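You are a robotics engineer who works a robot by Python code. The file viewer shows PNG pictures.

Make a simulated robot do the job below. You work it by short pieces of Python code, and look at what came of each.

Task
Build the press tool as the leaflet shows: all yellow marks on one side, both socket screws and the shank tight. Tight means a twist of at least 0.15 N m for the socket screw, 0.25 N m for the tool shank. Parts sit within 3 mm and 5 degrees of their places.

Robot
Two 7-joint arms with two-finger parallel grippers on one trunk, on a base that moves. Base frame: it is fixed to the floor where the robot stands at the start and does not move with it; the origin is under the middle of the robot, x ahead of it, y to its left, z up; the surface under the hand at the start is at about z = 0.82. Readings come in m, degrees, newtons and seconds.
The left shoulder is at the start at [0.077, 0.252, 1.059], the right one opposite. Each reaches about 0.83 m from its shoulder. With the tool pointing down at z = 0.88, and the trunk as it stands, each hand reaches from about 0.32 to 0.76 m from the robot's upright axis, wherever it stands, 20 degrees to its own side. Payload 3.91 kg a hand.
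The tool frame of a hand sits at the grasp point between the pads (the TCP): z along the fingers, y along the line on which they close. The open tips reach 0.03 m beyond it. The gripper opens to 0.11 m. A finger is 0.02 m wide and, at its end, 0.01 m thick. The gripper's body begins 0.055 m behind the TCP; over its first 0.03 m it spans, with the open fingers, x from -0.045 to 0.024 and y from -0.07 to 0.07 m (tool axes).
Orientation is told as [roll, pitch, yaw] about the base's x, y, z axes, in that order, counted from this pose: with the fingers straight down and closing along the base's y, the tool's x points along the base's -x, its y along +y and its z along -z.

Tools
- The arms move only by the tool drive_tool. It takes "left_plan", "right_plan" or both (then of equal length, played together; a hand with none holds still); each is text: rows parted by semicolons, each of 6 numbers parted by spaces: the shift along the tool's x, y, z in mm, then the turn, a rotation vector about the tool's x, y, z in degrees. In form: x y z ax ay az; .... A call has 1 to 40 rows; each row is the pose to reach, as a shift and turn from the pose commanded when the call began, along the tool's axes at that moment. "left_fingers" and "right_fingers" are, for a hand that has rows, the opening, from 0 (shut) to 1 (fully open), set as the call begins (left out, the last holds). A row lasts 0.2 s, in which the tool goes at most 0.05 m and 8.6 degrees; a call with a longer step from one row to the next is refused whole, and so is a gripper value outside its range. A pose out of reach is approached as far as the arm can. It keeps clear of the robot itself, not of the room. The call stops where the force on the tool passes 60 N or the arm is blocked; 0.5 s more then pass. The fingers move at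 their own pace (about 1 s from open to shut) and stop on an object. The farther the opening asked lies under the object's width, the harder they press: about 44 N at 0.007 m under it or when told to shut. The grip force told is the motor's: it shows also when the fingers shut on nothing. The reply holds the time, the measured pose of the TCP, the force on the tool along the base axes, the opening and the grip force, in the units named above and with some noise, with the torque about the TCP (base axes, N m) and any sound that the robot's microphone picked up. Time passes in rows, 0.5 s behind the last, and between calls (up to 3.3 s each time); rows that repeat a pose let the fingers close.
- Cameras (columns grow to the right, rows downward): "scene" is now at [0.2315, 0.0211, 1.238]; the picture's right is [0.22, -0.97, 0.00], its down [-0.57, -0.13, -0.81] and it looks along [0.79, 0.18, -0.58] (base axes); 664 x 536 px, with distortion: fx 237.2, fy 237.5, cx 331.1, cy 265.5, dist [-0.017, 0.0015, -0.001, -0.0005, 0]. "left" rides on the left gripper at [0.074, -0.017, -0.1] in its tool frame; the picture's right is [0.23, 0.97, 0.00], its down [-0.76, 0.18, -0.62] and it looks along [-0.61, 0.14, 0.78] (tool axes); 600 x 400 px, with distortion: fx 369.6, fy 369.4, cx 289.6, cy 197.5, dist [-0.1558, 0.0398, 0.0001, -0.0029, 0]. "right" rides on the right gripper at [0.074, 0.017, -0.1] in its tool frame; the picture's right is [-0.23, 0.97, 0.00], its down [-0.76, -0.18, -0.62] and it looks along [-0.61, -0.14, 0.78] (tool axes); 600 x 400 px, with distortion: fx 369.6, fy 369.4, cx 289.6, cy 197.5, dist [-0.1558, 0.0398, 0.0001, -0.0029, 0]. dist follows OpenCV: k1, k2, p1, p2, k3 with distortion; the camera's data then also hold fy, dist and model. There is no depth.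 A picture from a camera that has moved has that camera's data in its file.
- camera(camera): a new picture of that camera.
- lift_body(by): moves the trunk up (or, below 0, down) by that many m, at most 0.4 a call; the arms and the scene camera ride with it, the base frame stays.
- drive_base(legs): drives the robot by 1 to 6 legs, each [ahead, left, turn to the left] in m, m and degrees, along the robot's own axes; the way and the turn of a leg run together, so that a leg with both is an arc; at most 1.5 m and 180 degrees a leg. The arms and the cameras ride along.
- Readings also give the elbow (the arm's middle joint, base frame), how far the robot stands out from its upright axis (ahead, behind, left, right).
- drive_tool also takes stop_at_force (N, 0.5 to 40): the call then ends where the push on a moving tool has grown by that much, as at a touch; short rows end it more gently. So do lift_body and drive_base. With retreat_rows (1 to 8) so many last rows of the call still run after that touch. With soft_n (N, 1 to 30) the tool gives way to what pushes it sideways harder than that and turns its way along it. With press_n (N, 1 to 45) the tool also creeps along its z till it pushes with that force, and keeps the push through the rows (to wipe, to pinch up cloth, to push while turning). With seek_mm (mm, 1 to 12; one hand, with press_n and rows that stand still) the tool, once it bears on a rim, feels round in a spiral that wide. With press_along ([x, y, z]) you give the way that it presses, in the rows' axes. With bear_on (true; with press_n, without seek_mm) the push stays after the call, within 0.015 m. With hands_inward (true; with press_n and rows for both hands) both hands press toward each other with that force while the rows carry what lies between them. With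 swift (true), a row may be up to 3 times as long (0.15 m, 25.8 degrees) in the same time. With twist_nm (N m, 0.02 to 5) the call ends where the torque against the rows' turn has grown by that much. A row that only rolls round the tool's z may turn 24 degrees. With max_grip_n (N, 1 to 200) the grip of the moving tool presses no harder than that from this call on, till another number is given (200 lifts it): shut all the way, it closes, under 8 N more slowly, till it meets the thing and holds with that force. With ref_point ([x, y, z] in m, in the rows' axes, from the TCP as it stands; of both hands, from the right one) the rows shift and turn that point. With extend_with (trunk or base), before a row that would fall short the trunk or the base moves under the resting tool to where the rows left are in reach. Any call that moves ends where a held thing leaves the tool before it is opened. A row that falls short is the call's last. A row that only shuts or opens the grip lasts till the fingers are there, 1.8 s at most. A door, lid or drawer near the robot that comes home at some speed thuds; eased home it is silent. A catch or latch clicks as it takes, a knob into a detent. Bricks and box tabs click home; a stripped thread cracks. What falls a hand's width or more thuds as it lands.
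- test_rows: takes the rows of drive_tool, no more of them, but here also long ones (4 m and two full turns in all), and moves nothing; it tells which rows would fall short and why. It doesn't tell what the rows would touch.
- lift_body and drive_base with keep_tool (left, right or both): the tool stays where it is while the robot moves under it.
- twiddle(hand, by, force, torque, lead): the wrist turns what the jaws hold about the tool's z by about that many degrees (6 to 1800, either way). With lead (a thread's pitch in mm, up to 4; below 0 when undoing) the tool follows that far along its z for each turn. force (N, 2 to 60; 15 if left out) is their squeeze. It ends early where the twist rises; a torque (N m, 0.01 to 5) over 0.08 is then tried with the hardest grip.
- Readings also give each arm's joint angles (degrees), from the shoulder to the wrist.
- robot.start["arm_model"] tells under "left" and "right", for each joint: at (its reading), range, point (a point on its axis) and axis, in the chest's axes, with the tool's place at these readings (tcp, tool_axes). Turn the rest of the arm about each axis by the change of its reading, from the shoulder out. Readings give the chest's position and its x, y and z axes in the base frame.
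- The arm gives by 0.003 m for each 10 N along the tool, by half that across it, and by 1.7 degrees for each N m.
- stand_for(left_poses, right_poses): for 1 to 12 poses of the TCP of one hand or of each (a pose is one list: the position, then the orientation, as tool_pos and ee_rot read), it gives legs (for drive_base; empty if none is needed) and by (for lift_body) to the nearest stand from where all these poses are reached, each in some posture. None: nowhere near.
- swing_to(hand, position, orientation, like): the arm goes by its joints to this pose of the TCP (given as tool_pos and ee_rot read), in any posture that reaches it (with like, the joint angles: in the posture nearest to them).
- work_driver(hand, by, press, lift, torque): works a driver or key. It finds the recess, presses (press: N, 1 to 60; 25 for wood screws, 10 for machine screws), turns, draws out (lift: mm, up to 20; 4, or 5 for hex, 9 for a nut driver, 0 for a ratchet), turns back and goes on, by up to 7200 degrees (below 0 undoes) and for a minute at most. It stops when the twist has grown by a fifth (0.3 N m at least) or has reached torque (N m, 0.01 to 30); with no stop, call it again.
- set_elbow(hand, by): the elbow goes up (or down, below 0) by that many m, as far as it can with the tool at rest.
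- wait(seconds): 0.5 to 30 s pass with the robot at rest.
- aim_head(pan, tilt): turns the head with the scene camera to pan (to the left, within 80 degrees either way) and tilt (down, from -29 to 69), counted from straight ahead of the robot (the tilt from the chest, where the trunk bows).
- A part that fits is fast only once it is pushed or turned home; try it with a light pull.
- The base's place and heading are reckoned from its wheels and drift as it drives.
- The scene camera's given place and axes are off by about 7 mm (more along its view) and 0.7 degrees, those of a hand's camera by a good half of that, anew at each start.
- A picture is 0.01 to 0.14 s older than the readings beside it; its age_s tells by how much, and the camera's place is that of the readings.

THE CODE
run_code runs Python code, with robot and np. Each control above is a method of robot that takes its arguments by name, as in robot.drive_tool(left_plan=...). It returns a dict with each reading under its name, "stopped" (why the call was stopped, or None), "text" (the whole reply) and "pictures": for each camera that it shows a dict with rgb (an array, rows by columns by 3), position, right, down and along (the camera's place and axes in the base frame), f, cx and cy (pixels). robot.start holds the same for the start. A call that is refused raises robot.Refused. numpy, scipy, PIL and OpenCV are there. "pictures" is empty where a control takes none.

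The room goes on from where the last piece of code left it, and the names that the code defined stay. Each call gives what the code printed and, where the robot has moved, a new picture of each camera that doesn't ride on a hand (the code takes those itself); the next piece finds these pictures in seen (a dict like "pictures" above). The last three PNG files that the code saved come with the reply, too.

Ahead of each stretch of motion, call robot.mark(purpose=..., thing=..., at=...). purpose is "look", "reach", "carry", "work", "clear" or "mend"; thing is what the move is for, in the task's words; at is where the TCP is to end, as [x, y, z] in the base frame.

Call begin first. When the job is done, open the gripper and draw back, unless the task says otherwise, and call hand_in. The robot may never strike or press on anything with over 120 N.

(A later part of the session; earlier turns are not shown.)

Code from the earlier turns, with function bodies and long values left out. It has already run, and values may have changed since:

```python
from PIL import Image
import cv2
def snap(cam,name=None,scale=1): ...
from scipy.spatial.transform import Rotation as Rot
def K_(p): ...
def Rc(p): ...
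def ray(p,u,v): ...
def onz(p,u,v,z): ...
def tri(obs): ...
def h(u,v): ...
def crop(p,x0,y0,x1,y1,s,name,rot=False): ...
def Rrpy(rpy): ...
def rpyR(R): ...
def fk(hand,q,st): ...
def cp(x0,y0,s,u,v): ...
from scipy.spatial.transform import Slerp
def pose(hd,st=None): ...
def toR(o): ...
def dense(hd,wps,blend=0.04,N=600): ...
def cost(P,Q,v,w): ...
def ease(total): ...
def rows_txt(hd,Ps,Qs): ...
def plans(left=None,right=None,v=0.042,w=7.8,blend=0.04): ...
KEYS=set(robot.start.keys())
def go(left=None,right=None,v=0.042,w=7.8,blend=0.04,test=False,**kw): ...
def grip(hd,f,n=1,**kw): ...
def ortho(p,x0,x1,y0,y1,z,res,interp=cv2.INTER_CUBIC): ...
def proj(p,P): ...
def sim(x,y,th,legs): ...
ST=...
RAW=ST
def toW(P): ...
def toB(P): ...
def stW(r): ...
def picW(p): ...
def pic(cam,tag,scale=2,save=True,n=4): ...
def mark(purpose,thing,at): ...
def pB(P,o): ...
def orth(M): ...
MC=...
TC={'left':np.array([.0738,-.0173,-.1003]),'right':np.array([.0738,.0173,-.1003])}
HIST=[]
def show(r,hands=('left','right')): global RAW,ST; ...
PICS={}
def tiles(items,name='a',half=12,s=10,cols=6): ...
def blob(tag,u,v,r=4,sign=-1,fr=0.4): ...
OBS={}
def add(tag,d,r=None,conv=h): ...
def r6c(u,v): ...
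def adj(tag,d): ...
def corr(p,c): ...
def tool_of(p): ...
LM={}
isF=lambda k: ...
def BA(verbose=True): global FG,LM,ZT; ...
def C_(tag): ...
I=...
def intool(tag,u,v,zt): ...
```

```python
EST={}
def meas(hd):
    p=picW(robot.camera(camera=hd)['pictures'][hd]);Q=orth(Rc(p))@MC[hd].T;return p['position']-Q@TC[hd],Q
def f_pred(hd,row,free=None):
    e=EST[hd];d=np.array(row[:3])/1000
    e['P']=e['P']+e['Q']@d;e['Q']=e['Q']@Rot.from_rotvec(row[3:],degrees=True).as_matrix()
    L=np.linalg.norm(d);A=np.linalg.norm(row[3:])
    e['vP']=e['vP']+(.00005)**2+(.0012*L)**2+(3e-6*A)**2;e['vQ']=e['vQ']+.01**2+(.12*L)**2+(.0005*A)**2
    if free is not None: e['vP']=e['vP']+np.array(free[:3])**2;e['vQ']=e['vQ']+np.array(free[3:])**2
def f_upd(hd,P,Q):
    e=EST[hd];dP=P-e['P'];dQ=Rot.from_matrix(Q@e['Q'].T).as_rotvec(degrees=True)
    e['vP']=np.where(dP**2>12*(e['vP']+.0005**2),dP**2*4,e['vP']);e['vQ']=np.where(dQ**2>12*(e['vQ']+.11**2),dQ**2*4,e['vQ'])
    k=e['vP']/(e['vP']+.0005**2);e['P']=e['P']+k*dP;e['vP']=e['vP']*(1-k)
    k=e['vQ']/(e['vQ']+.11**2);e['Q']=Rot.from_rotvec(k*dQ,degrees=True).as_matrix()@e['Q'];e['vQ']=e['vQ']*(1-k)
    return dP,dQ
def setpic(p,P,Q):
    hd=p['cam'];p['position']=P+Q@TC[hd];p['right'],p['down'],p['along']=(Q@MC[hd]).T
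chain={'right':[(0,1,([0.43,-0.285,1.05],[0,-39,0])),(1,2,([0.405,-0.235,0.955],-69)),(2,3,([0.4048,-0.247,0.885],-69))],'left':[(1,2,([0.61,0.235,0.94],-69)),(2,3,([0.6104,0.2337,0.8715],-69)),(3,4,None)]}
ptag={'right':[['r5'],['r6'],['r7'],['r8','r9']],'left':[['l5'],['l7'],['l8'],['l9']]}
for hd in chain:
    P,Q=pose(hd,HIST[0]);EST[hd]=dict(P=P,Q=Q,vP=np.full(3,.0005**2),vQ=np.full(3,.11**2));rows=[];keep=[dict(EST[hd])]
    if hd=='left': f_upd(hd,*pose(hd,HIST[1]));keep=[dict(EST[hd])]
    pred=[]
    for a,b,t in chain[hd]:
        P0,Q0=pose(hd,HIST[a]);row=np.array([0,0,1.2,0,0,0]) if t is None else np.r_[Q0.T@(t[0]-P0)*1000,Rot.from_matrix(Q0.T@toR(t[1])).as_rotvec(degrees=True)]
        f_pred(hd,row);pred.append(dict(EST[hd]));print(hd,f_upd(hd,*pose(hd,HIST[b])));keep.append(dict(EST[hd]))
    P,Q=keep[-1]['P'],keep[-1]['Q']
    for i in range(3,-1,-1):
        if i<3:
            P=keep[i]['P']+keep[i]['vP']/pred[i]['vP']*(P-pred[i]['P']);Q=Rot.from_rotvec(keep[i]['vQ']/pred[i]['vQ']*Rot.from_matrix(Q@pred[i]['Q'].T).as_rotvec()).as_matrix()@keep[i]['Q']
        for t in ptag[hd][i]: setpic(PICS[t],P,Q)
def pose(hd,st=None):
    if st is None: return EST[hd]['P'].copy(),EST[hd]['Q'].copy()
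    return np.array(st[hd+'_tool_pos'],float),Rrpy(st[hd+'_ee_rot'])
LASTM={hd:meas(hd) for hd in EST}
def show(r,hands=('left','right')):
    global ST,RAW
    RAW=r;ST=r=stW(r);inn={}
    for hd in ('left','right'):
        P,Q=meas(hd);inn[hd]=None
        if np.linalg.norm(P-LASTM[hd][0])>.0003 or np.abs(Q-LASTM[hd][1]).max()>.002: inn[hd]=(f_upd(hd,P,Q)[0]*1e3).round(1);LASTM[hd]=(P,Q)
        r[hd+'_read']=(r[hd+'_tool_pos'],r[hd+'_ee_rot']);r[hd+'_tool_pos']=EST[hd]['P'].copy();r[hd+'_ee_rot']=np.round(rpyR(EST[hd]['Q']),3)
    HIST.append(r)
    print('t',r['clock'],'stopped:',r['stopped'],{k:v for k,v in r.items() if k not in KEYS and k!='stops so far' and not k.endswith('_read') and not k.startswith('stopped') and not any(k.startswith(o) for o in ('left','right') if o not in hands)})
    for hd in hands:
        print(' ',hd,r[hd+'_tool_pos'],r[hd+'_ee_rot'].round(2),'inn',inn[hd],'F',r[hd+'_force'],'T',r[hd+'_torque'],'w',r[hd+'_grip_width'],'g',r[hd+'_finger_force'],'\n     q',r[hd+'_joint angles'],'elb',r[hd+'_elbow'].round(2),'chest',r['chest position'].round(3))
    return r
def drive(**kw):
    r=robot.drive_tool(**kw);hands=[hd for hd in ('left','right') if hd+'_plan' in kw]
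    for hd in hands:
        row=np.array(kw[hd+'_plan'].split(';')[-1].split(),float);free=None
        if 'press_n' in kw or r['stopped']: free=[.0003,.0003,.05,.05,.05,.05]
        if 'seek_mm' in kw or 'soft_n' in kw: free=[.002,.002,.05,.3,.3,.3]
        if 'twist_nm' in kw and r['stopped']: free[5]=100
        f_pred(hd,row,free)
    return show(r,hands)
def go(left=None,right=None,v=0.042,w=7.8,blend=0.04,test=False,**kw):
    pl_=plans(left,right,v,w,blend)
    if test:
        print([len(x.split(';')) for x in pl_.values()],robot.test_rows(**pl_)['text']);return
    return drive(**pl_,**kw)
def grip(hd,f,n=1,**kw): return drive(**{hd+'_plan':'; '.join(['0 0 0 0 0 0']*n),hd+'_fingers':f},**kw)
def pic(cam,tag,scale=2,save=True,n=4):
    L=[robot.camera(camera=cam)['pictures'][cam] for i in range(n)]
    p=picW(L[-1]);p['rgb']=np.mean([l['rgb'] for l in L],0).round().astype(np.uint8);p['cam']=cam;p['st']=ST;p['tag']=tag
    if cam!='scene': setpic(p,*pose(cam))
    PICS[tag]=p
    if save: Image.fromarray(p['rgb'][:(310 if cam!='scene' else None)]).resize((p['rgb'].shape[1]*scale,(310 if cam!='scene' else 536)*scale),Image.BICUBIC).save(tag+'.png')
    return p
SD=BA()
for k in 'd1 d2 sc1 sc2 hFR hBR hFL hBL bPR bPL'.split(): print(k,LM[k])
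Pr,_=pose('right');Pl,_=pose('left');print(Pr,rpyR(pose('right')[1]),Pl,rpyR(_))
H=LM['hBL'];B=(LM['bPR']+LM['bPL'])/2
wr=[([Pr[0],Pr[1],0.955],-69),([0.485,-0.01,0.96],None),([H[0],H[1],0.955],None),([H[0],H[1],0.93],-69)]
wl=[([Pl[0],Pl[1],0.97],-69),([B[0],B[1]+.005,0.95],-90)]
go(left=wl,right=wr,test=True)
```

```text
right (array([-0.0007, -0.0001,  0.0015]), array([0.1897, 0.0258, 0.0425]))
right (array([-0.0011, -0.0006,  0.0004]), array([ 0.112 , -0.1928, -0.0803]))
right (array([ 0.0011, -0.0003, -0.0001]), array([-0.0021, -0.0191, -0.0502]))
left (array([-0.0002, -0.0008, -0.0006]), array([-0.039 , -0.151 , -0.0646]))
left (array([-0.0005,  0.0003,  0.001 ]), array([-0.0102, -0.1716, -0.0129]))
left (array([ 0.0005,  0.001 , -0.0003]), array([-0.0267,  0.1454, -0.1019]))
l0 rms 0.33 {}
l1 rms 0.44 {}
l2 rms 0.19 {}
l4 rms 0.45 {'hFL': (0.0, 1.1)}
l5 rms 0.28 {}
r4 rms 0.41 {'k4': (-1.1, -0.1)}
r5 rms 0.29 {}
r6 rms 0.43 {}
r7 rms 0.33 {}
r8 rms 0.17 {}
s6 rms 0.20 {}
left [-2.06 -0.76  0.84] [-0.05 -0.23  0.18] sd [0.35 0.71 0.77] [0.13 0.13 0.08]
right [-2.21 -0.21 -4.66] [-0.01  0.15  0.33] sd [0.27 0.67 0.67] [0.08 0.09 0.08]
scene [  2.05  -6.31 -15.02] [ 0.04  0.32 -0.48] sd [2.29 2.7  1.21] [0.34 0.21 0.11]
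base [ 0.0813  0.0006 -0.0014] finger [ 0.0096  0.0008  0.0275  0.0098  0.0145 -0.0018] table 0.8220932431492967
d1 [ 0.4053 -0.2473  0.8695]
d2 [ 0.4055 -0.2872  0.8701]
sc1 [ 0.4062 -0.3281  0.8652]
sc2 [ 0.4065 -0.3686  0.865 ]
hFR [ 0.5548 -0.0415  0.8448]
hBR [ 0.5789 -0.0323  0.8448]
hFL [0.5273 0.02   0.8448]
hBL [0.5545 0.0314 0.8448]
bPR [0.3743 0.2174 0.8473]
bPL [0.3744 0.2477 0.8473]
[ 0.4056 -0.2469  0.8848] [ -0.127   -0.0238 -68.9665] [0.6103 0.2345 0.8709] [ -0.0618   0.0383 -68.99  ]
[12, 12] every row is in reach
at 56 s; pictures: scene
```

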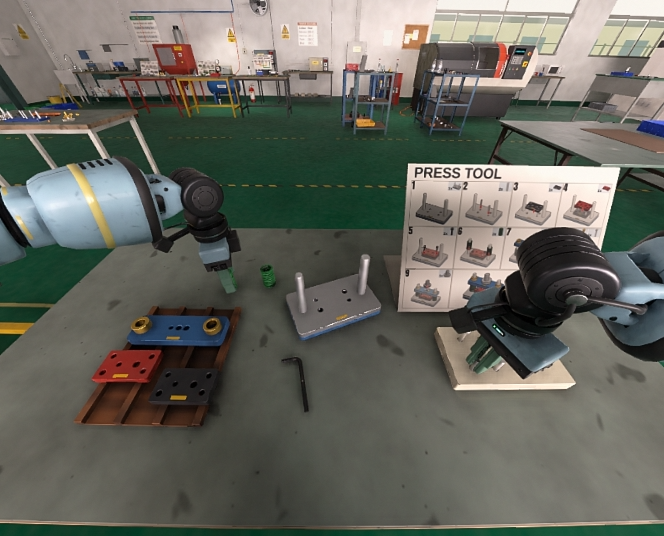

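```python
mark('carry','first dowel pin, to the back-left hole of the base',[H[0],H[1],0.89])
go(left=wl,right=wr,v=0.04,blend=0.028,left_fingers=0.72)
l10=pic('left','l10');r10=pic('right','r10');s10=pic('scene','s10',save=False)
```

```text
t 58.8 stopped: None {"left joints allow a turn about the tool's z of": [150.0, -190.0], "right joints allow a turn about the tool's z of": [210.0, -120.0]}
  left [0.3739 0.2372 0.9505] [  0.07   0.02 -89.97] inn [-1.  -0.9  1.3] F [-0.71  0.58  0.6 ] T [-0.01 -0.    0.01] w 0.0795 g 0.1 
     q [-29.6, 121.5, 75.8, 133.5, 106.9, -87.4, -17.3] elb [0.26 0.52 1.15] chest [ 0.06  -0.001  1.07 ]
  right [0.5539 0.0313 0.9295] [ -0.03   0.04 -69.  ] inn [-1.2 -0.3 -1.1] F [-0.12  0.9   0.2 ] T [-0.03 -0.    0.01] w 0.0063 g 44.5 
     q [127.4, 3.4, -86.6, 70.4, -86.5, 95.2, -43.3] elb [ 0.41 -0.24  1.09] chest [ 0.06  -0.001  1.07 ]
at 59 s; pictures: scene, l10.png, r10.png
```

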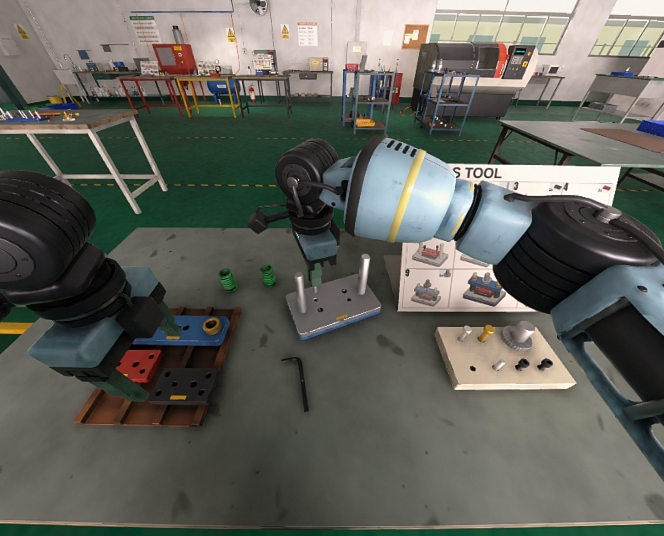

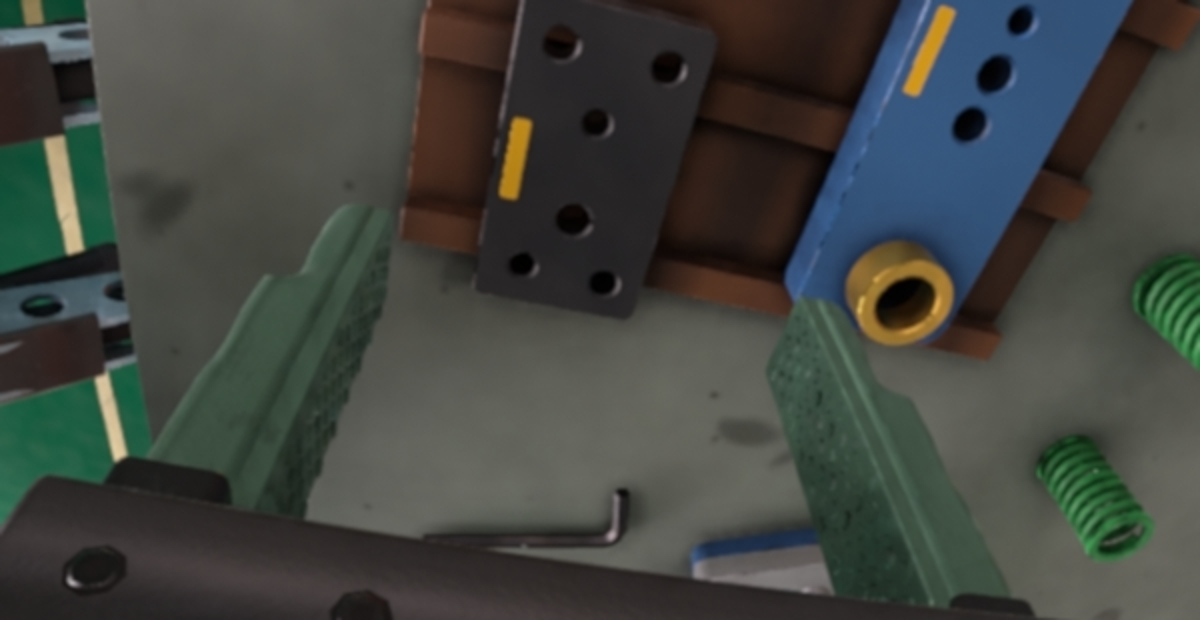

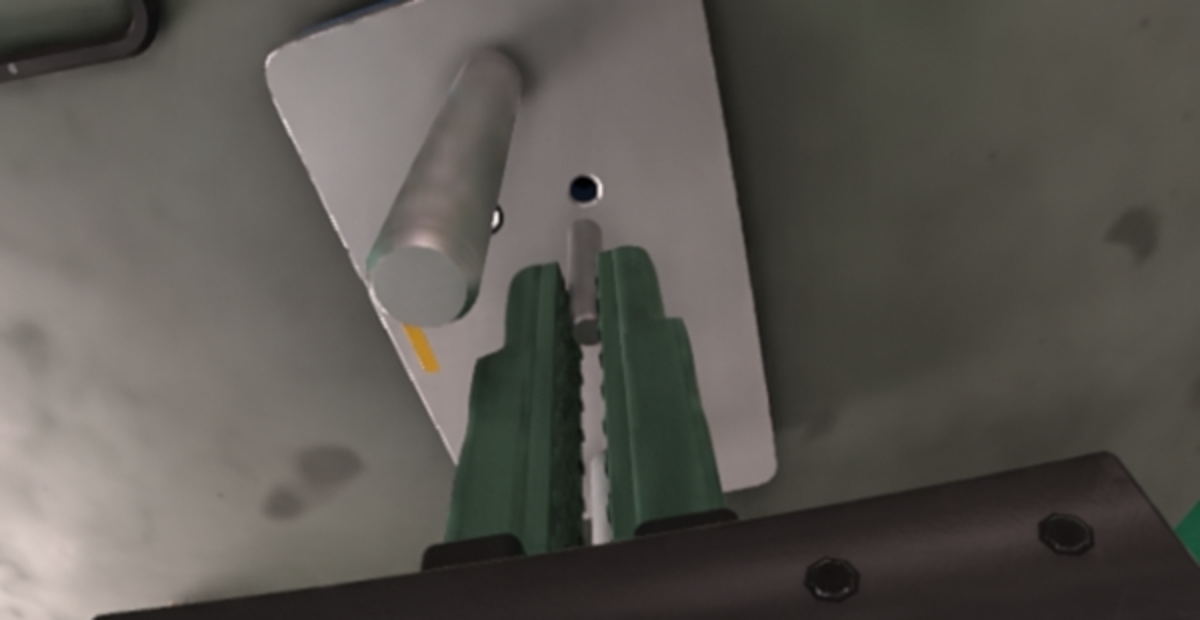

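```python
I=add('r10',dict(hBL=(585,189),pL=(420,286)))+add('r10',dict(k3=(221,495)),r=3)
I+=add('l10',dict(bFL=(562,43),bBL=(668,68),bPL=(597,123),bPR=(574,220),bFR=(523,265),bBR=(604,284),uL=(1021,20),uM=(996,74),uR=(971,125),BuR=(902,303)))+add('l10',dict(k4=(714,395),k10=(1141,126)),r=4)
tiles(I,cols=5,half=14,s=10)
for t,k,u,v in I:
    if k in LM: print(k,proj(C_(t),LM[k])[0]-[u,v])
```

```text
hBL [ 1.0062 -0.5904]
bFL [-0.0856 -0.1274]
bPL [0.8889 0.1768]
bPR [0.2509 0.3596]
bFR [0.9314 0.0216]
bBR [0.9376 0.2639]
uL [0.7257 1.9541]
uM [-0.2525  1.6665]
k4 [0.2614 0.4661]
at 59 s; pictures: a.png
```

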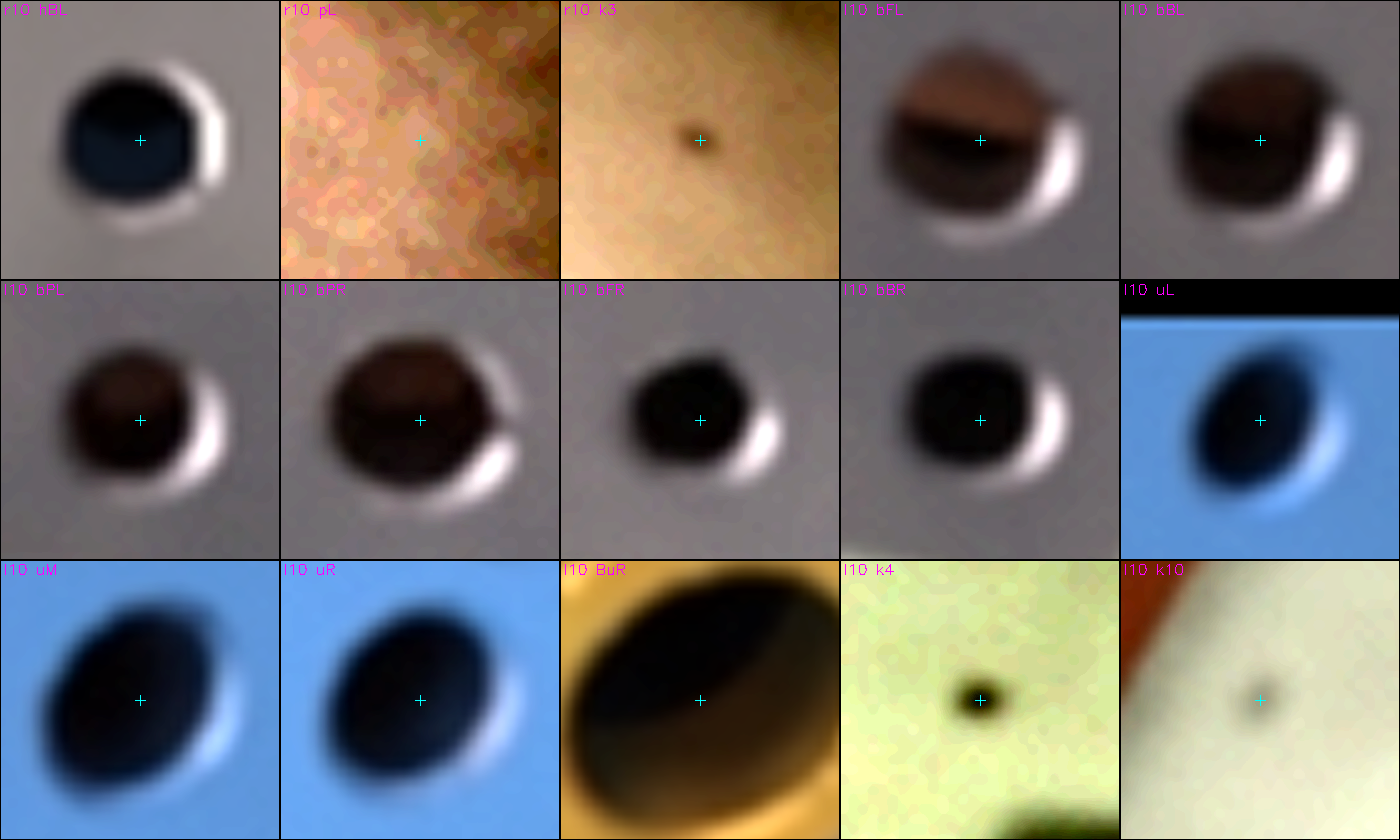

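```python
adj('r10',dict(hBL=(.1,.4)));adj('l10',dict(bFL=(0,.3),bBL=(.3,.3),bPL=(.2,.2),bPR=(0,.2),bFR=(.2,-.2),bBR=(.2,-.3),uL=(.6,.3),uM=(-.2,.4),uR=(0,0),BuR=None))
SD=BA()
for k in 'd1 d2 hFR hBR hFL hBL bPR bPL bFR bBL bFL bBR uL uM uR'.split(): print(k,LM[k],(SD[k]*1e3).round(1))
for z in (.048,.052,.056): print(intool('r10',*h(585,219),z)*1e3)
print(intool('r10',*h(586.5,331),.0153)*1e3)
print(onz(C_('r10'),*OBS[('r10','hBL')],LM['hBL'][2]))
def circ(c,r,n=60):
    a=np.linspace(0,2*np.pi,n);return np.array(c)+r*np.stack([np.cos(a),np.sin(a),0*a],1)
def overlay(tag,curves,box,s,name='a',gain=1):
    x0,y0,x1,y1=box;im=np.array(Image.fromarray(PICS[tag]['rgb']).crop(box).resize(((x1-x0)*s,(y1-y0)*s),Image.BICUBIC));im=(255*(im/255.)**(1/gain)).astype(np.uint8)
    for i,c in enumerate(curves):
        for u,v in (proj(C_(tag),c)-[x0,y0]+.5)*s-.5: cv2.circle(im,(int(round(u)),int(round(v))),1,[(0,255,255),(255,0,255),(255,255,0)][i%3],-1)
    Image.fromarray(im).save(name+'.png')
P,Q=pose('right')
overlay('r10',[circ(LM['hBL'],.005),circ(P-[0,0,.0153],.003),circ(P-[0,0,.0523],.004)],(250,70,340,190),8)
```

```text
l0 rms 0.35 {}
l1 rms 0.48 {}
l10 rms 0.20 {}
l2 rms 0.20 {}
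l4 rms 0.54 {'hFL': (-0.1, 1.3), 'hBR': (-0.3, 1.3)}
l5 rms 5.66 {'k10': (-12.4, -30.6)}
r10 rms 0.32 {}
r4 rms 0.40 {}
r5 rms 0.31 {}
r6 rms 0.44 {}
r7 rms 0.35 {}
r8 rms 0.17 {}
s6 rms 0.19 {}
left [-2.1  -0.62  0.67] [ 0.04 -0.21  0.19] sd [0.26 0.68 0.75] [0.1  0.08 0.08]
right [-2.27 -0.28 -4.65] [0.   0.16 0.33] sd [0.23 0.65 0.65] [0.07 0.07 0.06]
scene [  2.01  -5.49 -14.98] [ 0.11  0.33 -0.51] sd [2.16 2.52 1.09] [0.32 0.2  0.1 ]
base [ 0.0814  0.0006 -0.0016] finger [ 0.0096  0.0009  0.0277  0.0099  0.0145 -0.0018] table 0.8221794327380441
d1 [ 0.4053 -0.2474  0.8692] [0.3 0.8 1.6]
d2 [ 0.4054 -0.2873  0.8699] [0.3 0.9 1.4]
hFR [ 0.5546 -0.0415  0.8448] [0.8 0.5 1.1]
hBR [ 0.5786 -0.0322  0.8448] [0.8 0.5 1.1]
hFL [0.5269 0.0201 0.8448] [0.8 0.6 1.1]
hBL [0.5541 0.031  0.8448] [0.3 0.4 1.1]
bPR [0.3742 0.2173 0.8466] [0.3 0.3 1.2]
bPL [0.3741 0.2476 0.8466] [0.3 0.3 1.2]
bFR [0.3623 0.1993 0.8466] [0.3 0.4 1.2]
bBL [0.389  0.2667 0.8466] [0.3 0.3 1.2]
bFL [0.3599 0.2665 0.8466] [0.2 0.3 1.2]
bBR [0.3884 0.1983 0.8466] [0.3 0.4 1.2]
uL [0.4774 0.3055 0.8484] [0.7 0.4 1.4]
uM [0.4773 0.2902 0.8485] [0.7 0.4 1.4]
uR [0.4773 0.2753 0.8485] [0.7 0.4 1.4]
[ 7.9388  1.4764 48.    ]
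[ 6.1093  1.0988 52.    ]
[ 4.2798  0.7212 56.    ]
[-0.0303 -0.4943 15.3   ]
[0.5541 0.0309 0.8448]
at 59 s; pictures: a.png
```

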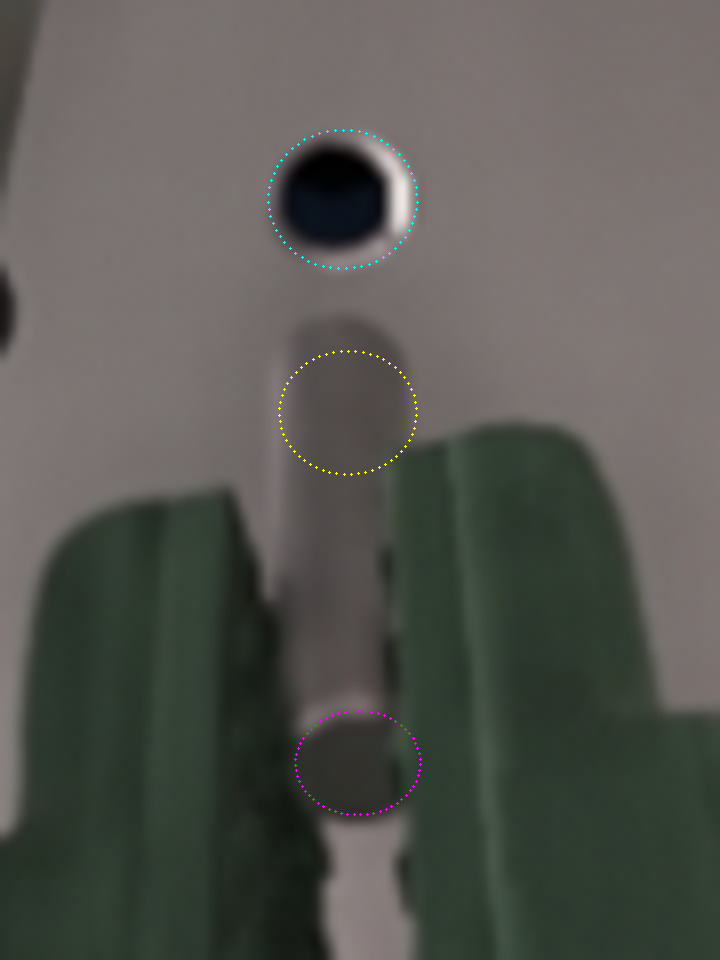

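```python
del OBS[('l10','k10')]
def down(hd,xy,z,yaw,f=8,step=0.005,first=0.008,**kw):
    P,Q=pose(hd);Qt=toR(yaw);n=max(1,int(np.ceil((P[2]-z)/step)));zs=np.linspace(P[2],z,n+1)[1:]
    Ps=[];Qs=[]
    for zz in zs:
        t=min(1,(P[2]-zz)/first) if first else 1
        Ps.append(np.r_[P[:2]+(np.array(xy[:2])-P[:2])*t,zz]);Qs.append(Slerp([0,1],Rot.from_matrix([Q,Qt]))(t).as_matrix())
    return drive(**{hd+'_plan':rows_txt(hd,Ps,Qs)},stop_at_force=f,**kw)
T=LM['hBL']-toR(-69)@[0,-.00045,0]
mark('work','first dowel pin, into its hole',[T[0],T[1],0.89])
r=down('right',T,0.885,-69,f=8)
r11=pic('right','r11')
```

```text
t 61.3 stopped: stopped in row 9 (right hand): the force on the tool changed by as much as was asked; the commanded pose now lies on the row's line, as far along as the tool got {"right joints allow a turn about the tool's z of": [210.0, -120.0]}
  right [0.5545 0.0312 0.8905] [ -0.5    0.16 -68.97] inn [-0.   0.1  5.5] F [-1.2  -0.03  0.5 ] T [-0.06  0.08  0.01] w 0.0063 g 44.7 
     q [124.0, 3.5, -88.5, 70.7, -88.7, 92.3, -43.4] elb [ 0.41 -0.24  1.07] chest [ 0.06  -0.001  1.07 ]
at 61 s; pictures: scene, r11.png
```

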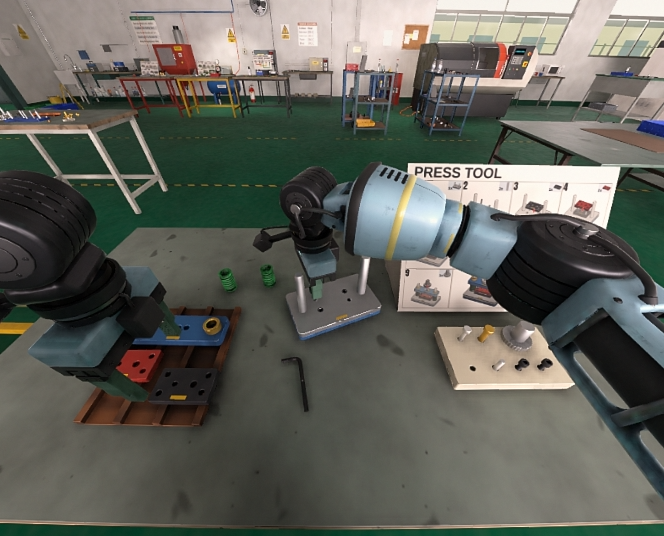

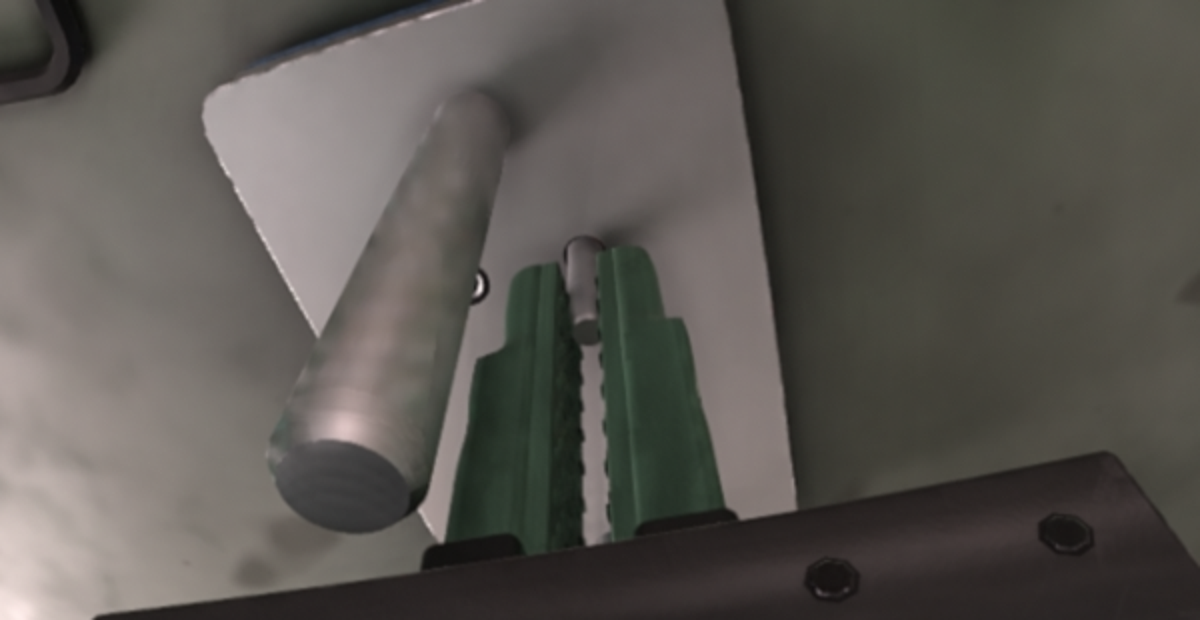

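```python
add('r11',dict(pL=(343,487)))
print('pL',tri([(C_(t),*OBS[(t,'pL')]) for t in ('r10','r11')]+[(C_('s6'),*cp(250,245,9,441,266))]), ST['right_read'])
print('pR',tri([(C_('r5'),*h(756,479)),(C_('s6'),*cp(250,245,9,1041,102))]))
def press(hd,n,rows=4,**kw): return drive(**{hd+'_plan':'; '.join(['0 0 0 0 0 0']*rows)},press_n=n,**kw)
r=press('right',18);print(RAW['text'][-600:])
r12=pic('right','r12')
```

```text
pL (array([0.5267, 0.0561, 0.9455]), [array([ 0.1, -0. ]), array([0.6, 1.2]), array([-0.1,  0.1])]) (array([0.556 , 0.0313, 0.8897]), array([ -0.6,   0. , -69.1]))
pR (array([ 0.5798, -0.0691,  0.9452]), [array([0.3, 0.6]), array([0.1, 0.3])])
t 62.2 stopped: None {'right_mean force': array([-3.08, -2.15, 13.72]), "right joints allow a turn about the tool's z of": [210.0, -120.0]}
  right [0.5546 0.031  0.8903] [  0.16  -0.12 -68.94] inn [ 0.3 -0.4 -0.2] F [-3.16 -1.88 17.2 ] T [-0.12  0.11  0.02] w 0.0063 g 43.5 
     q [124.0, 3.6, -88.6, 71.1, -89.2, 92.0, -43.1] elb [ 0.41 -0.24  1.07] chest [ 0.06  -0.     1.069]
t_mean force: [3.13, 2.07, 13.72]
right_torque: [0.12, -0.11, 0.02]
right_grip_width: 0.0063
right_finger_force: 43.5
right_joint angles: [124.0, 3.6, -88.6, 71.1, -89.2, 92.0, -43.1]
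right_elbow: [0.7359, 0.235, 1.0666]
right joints allow a turn about the tool's z of: [210.0, -120.0]
trunk travel left (down, up): [-0.321, 0.193]
robot x, y, heading: [1.143, -0.0161, 178.6]
stands out: [0.616, 0.313, 0.588, 0.316]
chest position: [1.0825, -0.0142, 1.0693]
chest axes: [[-0.8444, 0.0158, -0.5356], [-0.0189, -0.9998, 0.0003], [-0.5355, 0.0103, 0.8445]]
head pan, tilt: [-0.1, 42.1]
stops so far: 1
at 62 s; pictures: scene, r12.png
```

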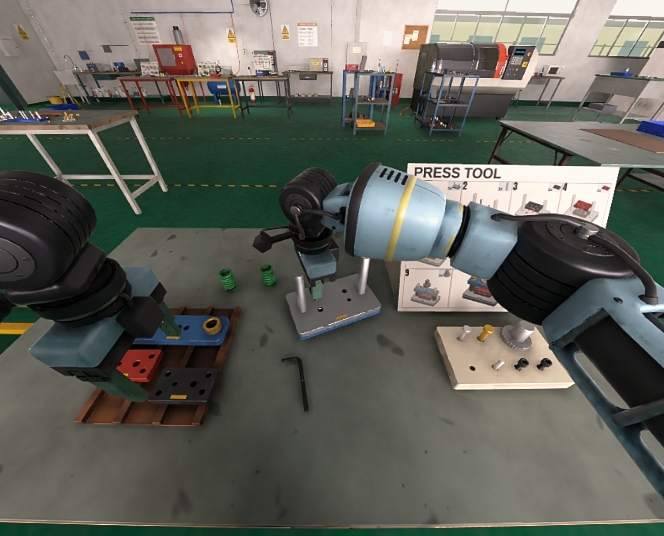

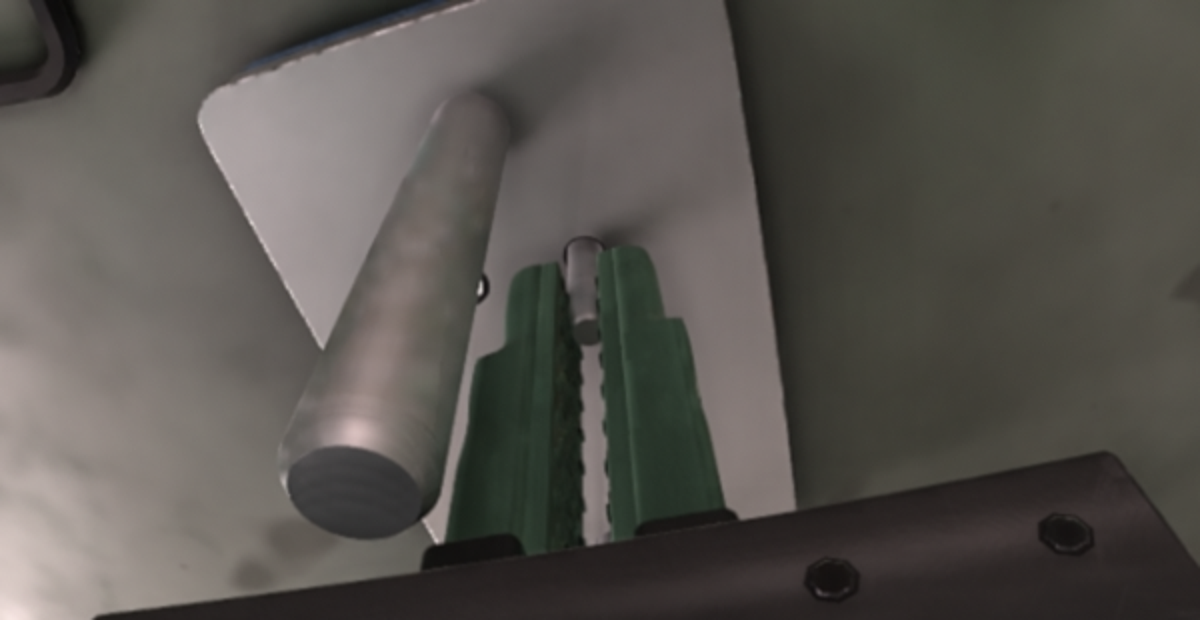

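```python
OBS[('s6','pL')]=np.array(cp(250,245,9,441,266));OBS[('s6','pR')]=np.array(cp(250,245,9,1041,102));add('r5',dict(pR=(756,479)));del OBS[('r11','pL')]
P,_=pose('right');mark('clear','first dowel pin',[P[0],P[1],0.95])
grip('right',0.22)
EST['right']['vP']+=np.array([.0005,.0005,.003])**2;EST['right']['vQ']+=.2**2
d=LM['d2'];mark('reach','second dowel pin',[d[0],d[1],0.889])
go(right=[([P[0],P[1],0.945],-69),([0.485,-0.005,0.95],None),([d[0],d[1],0.95],None),([d[0]+.0003,d[1]+.0002,0.889],-69)],blend=0.03)
r13=pic('right','r13')
```

```text
t 63.6 stopped: None {'right_mean force': array([ 0.4 , -0.05,  0.35]), "right joints allow a turn about the tool's z of": [210.0, -120.0]}
  right [0.5543 0.0308 0.8902] [ -0.01  -0.12 -68.94] inn [-0.9 -0.6 -0.1] F [-0.22  0.69 -0.1 ] T [-0.01 -0.    0.01] w 0.0242 g 0.0 
     q [124.1, 3.7, -88.6, 71.2, -89.0, 92.2, -43.1] elb [ 0.41 -0.24  1.07] chest [0.059 0.    1.069]
t 66.6 stopped: None {"right joints allow a turn about the tool's z of": [220.0, -120.0]}
  right [ 0.4063 -0.2874  0.8786] [  0.15  -0.15 -69.  ] inn [  0.8  -0.4 -10.7] F [ 0.5  -0.09 -0.8 ] T [ 0.   -0.05 -0.01] w 0.0242 g 0.1 
     q [119.1, 66.9, -84.5, 129.2, -89.7, 92.7, -48.4] elb [ 0.24 -0.55  1.05] chest [0.059 0.    1.07 ]
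at 67 s; pictures: scene, r13.png
```

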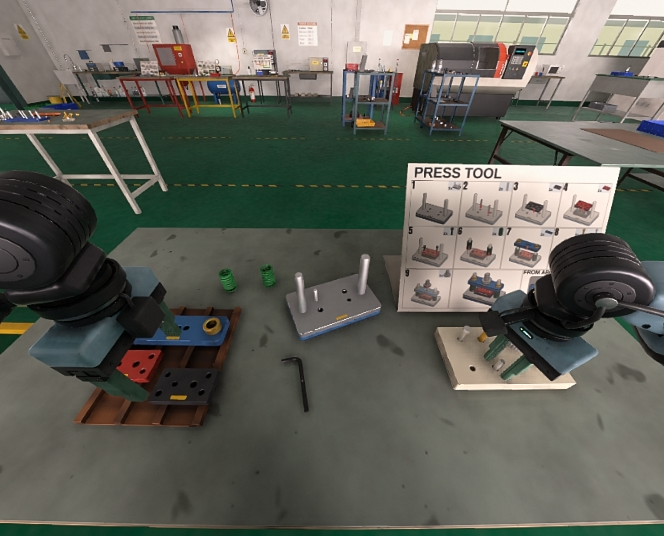

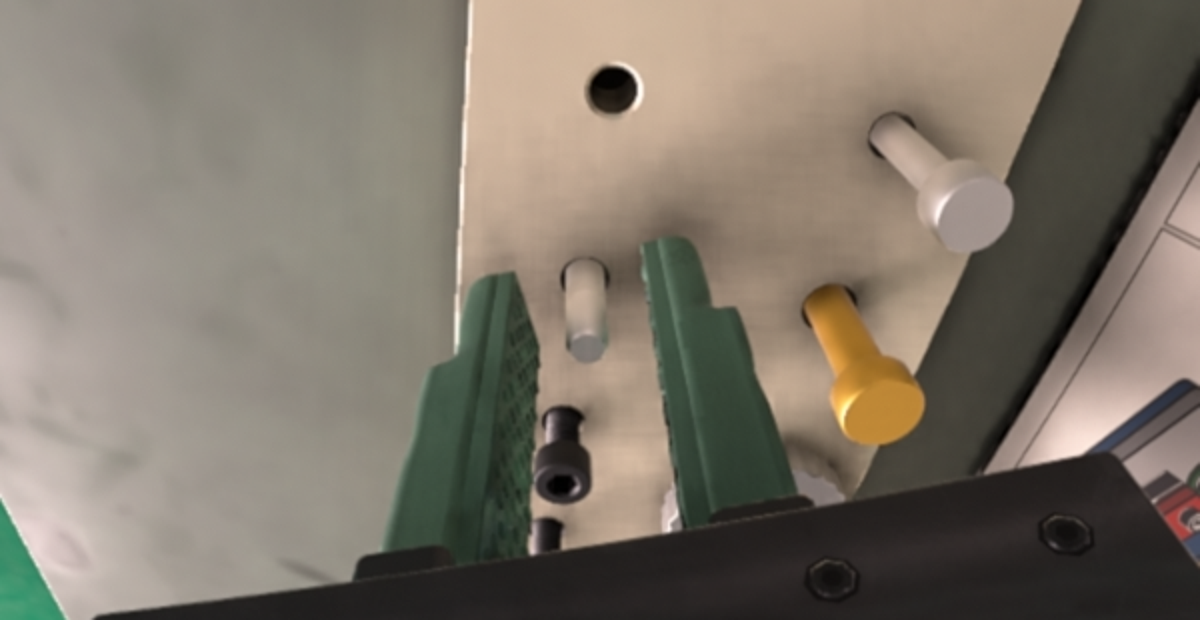

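```python
print(meas('right')[0],ST['right_read'])
for s in HIST[-5:]: print(s['clock'],s['right_read'][0],fk('right',s['right_joint angles'],s)[0])
print(HIST[-2]['text'][-300:])
q=pic('right','tmp',save=False);print(np.abs(q['rgb'].astype(float)-r13['rgb']).mean())
for z in (.007,.009,.011): print(intool('r13',*h(586,348),z)*1e3)
```

```text
[ 0.4065 -0.2875  0.8783] (array([ 0.406 , -0.2873,  0.8776]), array([  0.2,   0. , -69. ]))
58.8 [0.5546 0.0319 0.9278] [0.5549 0.0304 0.929 ]
61.3 [0.556  0.0313 0.8897] [0.5555 0.0304 0.8904]
62.2 [0.5555 0.0314 0.8895] [0.5564 0.0311 0.8897]
63.6 [0.5557 0.0312 0.8898] [0.5544 0.0308 0.8897]
66.6 [ 0.406  -0.2873  0.8776] [ 0.4052 -0.2871  0.8773]
 left (down, up): [-0.321, 0.193]
robot x, y, heading: [1.1429, -0.0161, 178.6]
stands out: [0.617, 0.312, 0.589, 0.316]
chest position: [1.0837, -0.0149, 1.0692]
chest axes: [[-0.8436, 0.0159, -0.5368], [-0.0189, -0.9998, 0.0], [-0.5367, 0.0101, 0.8437]]
head pan, tilt: [-0.1, 42.1]
stops so far: 1
2.5398833333333335
[ 1.7624 -0.2862  7.    ]
[ 0.3976 -0.5767  9.    ]
[-0.9673 -0.8672 11.    ]
at 67 s; pictures: none, as the robot has not moved
```

```python
P,Q=pose('right');T=P+Q@[.0002,-.0002,0]
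go(right=[([T[0],T[1],0.889],-69)]);grip('right',0)
r14=pic('right','r14',save=False)
P,Q=pose('right');H=LM['hFR']-toR(-69)@[0,-.00045,0]
mark('carry','second dowel pin, to the front-right hole of the base',[H[0],H[1],0.895])
go(right=[([P[0],P[1],0.965],-69),([0.49,-0.075,0.965],None),([H[0],H[1],0.96],None),([H[0],H[1],0.935],-69)],blend=0.03,v=0.04)
r15=pic('right','r15')
overlay('r15',[circ(LM['hFR'],.005),circ(LM['hBL'],.005),circ(LM['hFL'],.0055),circ(LM['hBR'],.0055)],(200,10,390,190),6)
```

```text
t 67.3 stopped: None {"right joints allow a turn about the tool's z of": [220.0, -120.0]}
  right [ 0.4057 -0.287   0.8893] [ -0.11   0.05 -68.96] inn [-0.7  0.5  0.5] F [-0.21  0.39 -0.3 ] T [-0.02 -0.01  0.02] w 0.0242 g 0.0 
     q [120.1, 66.6, -83.5, 128.8, -87.7, 94.1, -48.4] elb [ 0.24 -0.55  1.06] chest [0.059 0.    1.07 ]
t 67.8 stopped: None {'right_mean force': array([-0.39,  0.38,  0.02]), "right joints allow a turn about the tool's z of": [220.0, -120.0]}
  right [ 0.4059 -0.287   0.8893] [ -0.13   0.07 -68.96] inn [0.5 0.1 0. ] F [-0.2 -0.  -0.1] T [-0.01 -0.02 -0.02] w 0.0065 g 43.5 
     q [120.2, 66.6, -83.4, 128.8, -87.6, 94.2, -48.4] elb [ 0.24 -0.55  1.06] chest [0.059 0.    1.07 ]
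t 70.7 stopped: None {"right joints allow a turn about the tool's z of": [220.0, -120.0]}
  right [ 0.5549 -0.0406  0.9351] [ -0.01   0.06 -68.99] inn [-0.3  1.5  0.1] F [-0.31  0.29  0.8 ] T [-0.02  0.01  0.01] w 0.0062 g 43.8 
     q [126.6, 15.0, -84.7, 80.6, -86.9, 96.9, -44.6] elb [ 0.41 -0.31  1.08] chest [ 0.06  -0.001  1.07 ]
at 71 s; pictures: scene, r15.png, a.png
```

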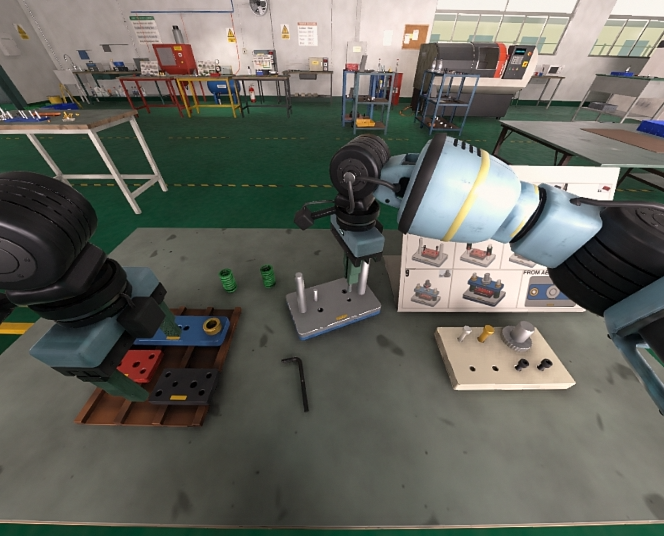

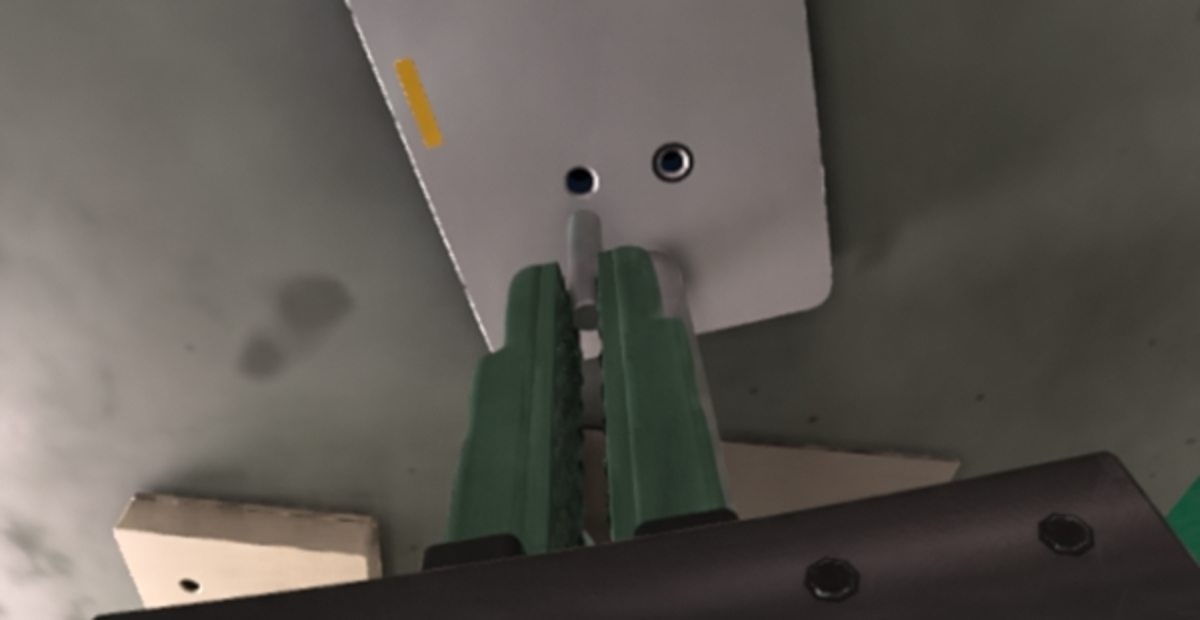

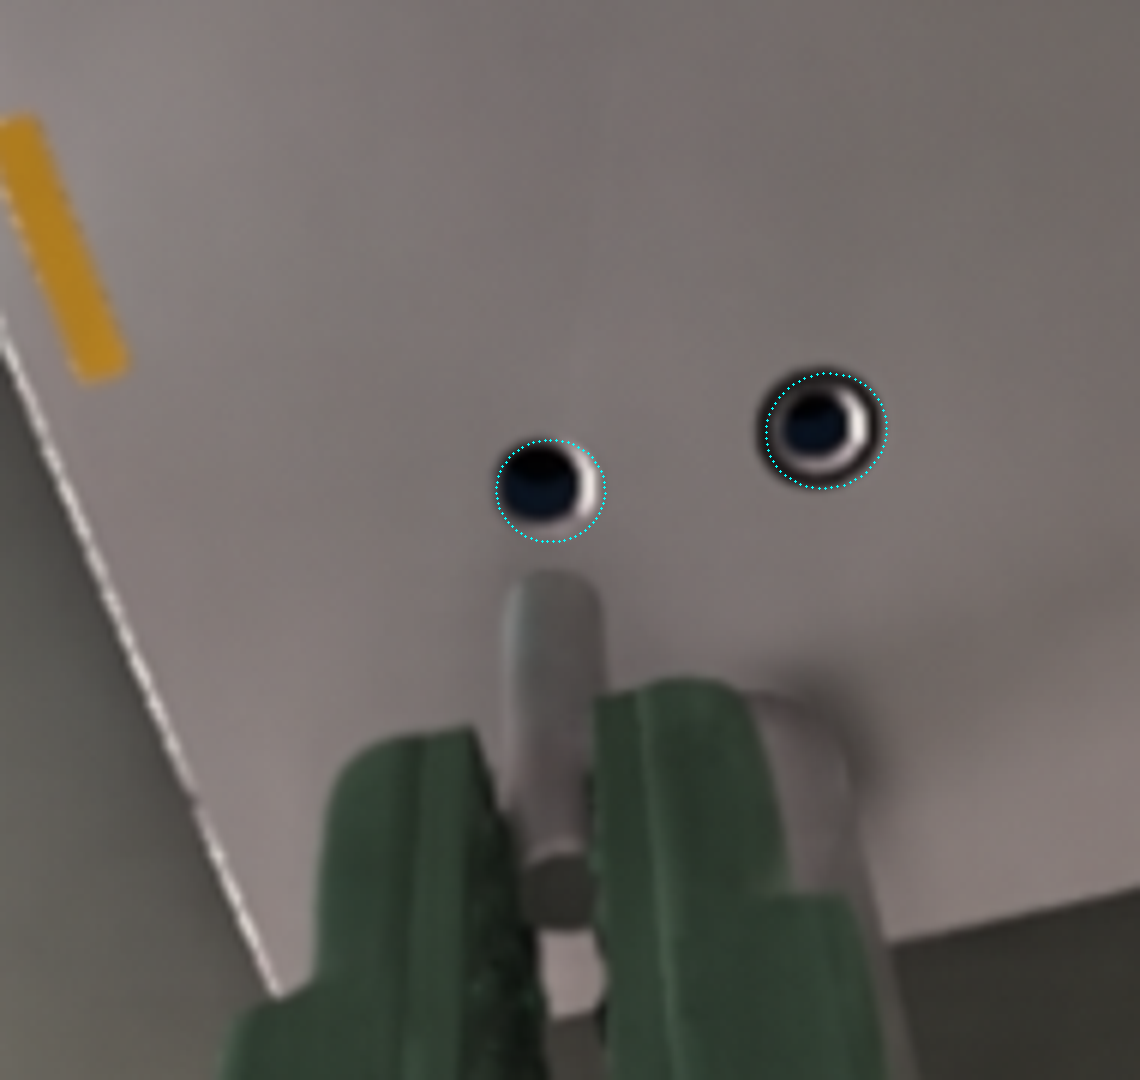

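```python
c=lambda u,v:cp(200,10,6,u,v)
add('r15',dict(hFR=(547,487),hBR=(819,428)),conv=c)
Hh=onz(C_('r15'),*OBS[('r15','hFR')],.8448);t=intool('r15',*c(562,891),.020);print(Hh,t*1e3,intool('r15',*c(553,570),.0615)*1e3)
T=Hh-toR(-69)@[t[0],t[1],0];print(T)
assert np.abs(t[:2]).max()<.0012
mark('work','second dowel pin, into its hole',[T[0],T[1],0.895])
r=down('right',T,0.8905,-69,f=9)
r16=pic('right','r16')
```

```text
[ 0.5542 -0.0411  0.8448] [ 0.2039 -0.2737 20.    ] [ 4.2066  0.5274 61.5   ]
[ 0.5546 -0.0412  0.8448]
t 72.8 stopped: None {"right joints allow a turn about the tool's z of": [210.0, -120.0]}
  right [ 0.5548 -0.0411  0.8961] [  0.04   0.05 -68.99] inn [0.8 0.3 5.6] F [-0.67 -1.32  7.4 ] T [-0.07 -0.    0.03] w 0.0062 g 44.0 
     q [124.3, 15.7, -87.9, 82.0, -88.7, 92.6, -44.2] elb [ 0.41 -0.31  1.07] chest [ 0.059 -0.     1.068]
at 73 s; pictures: scene, r16.png
```

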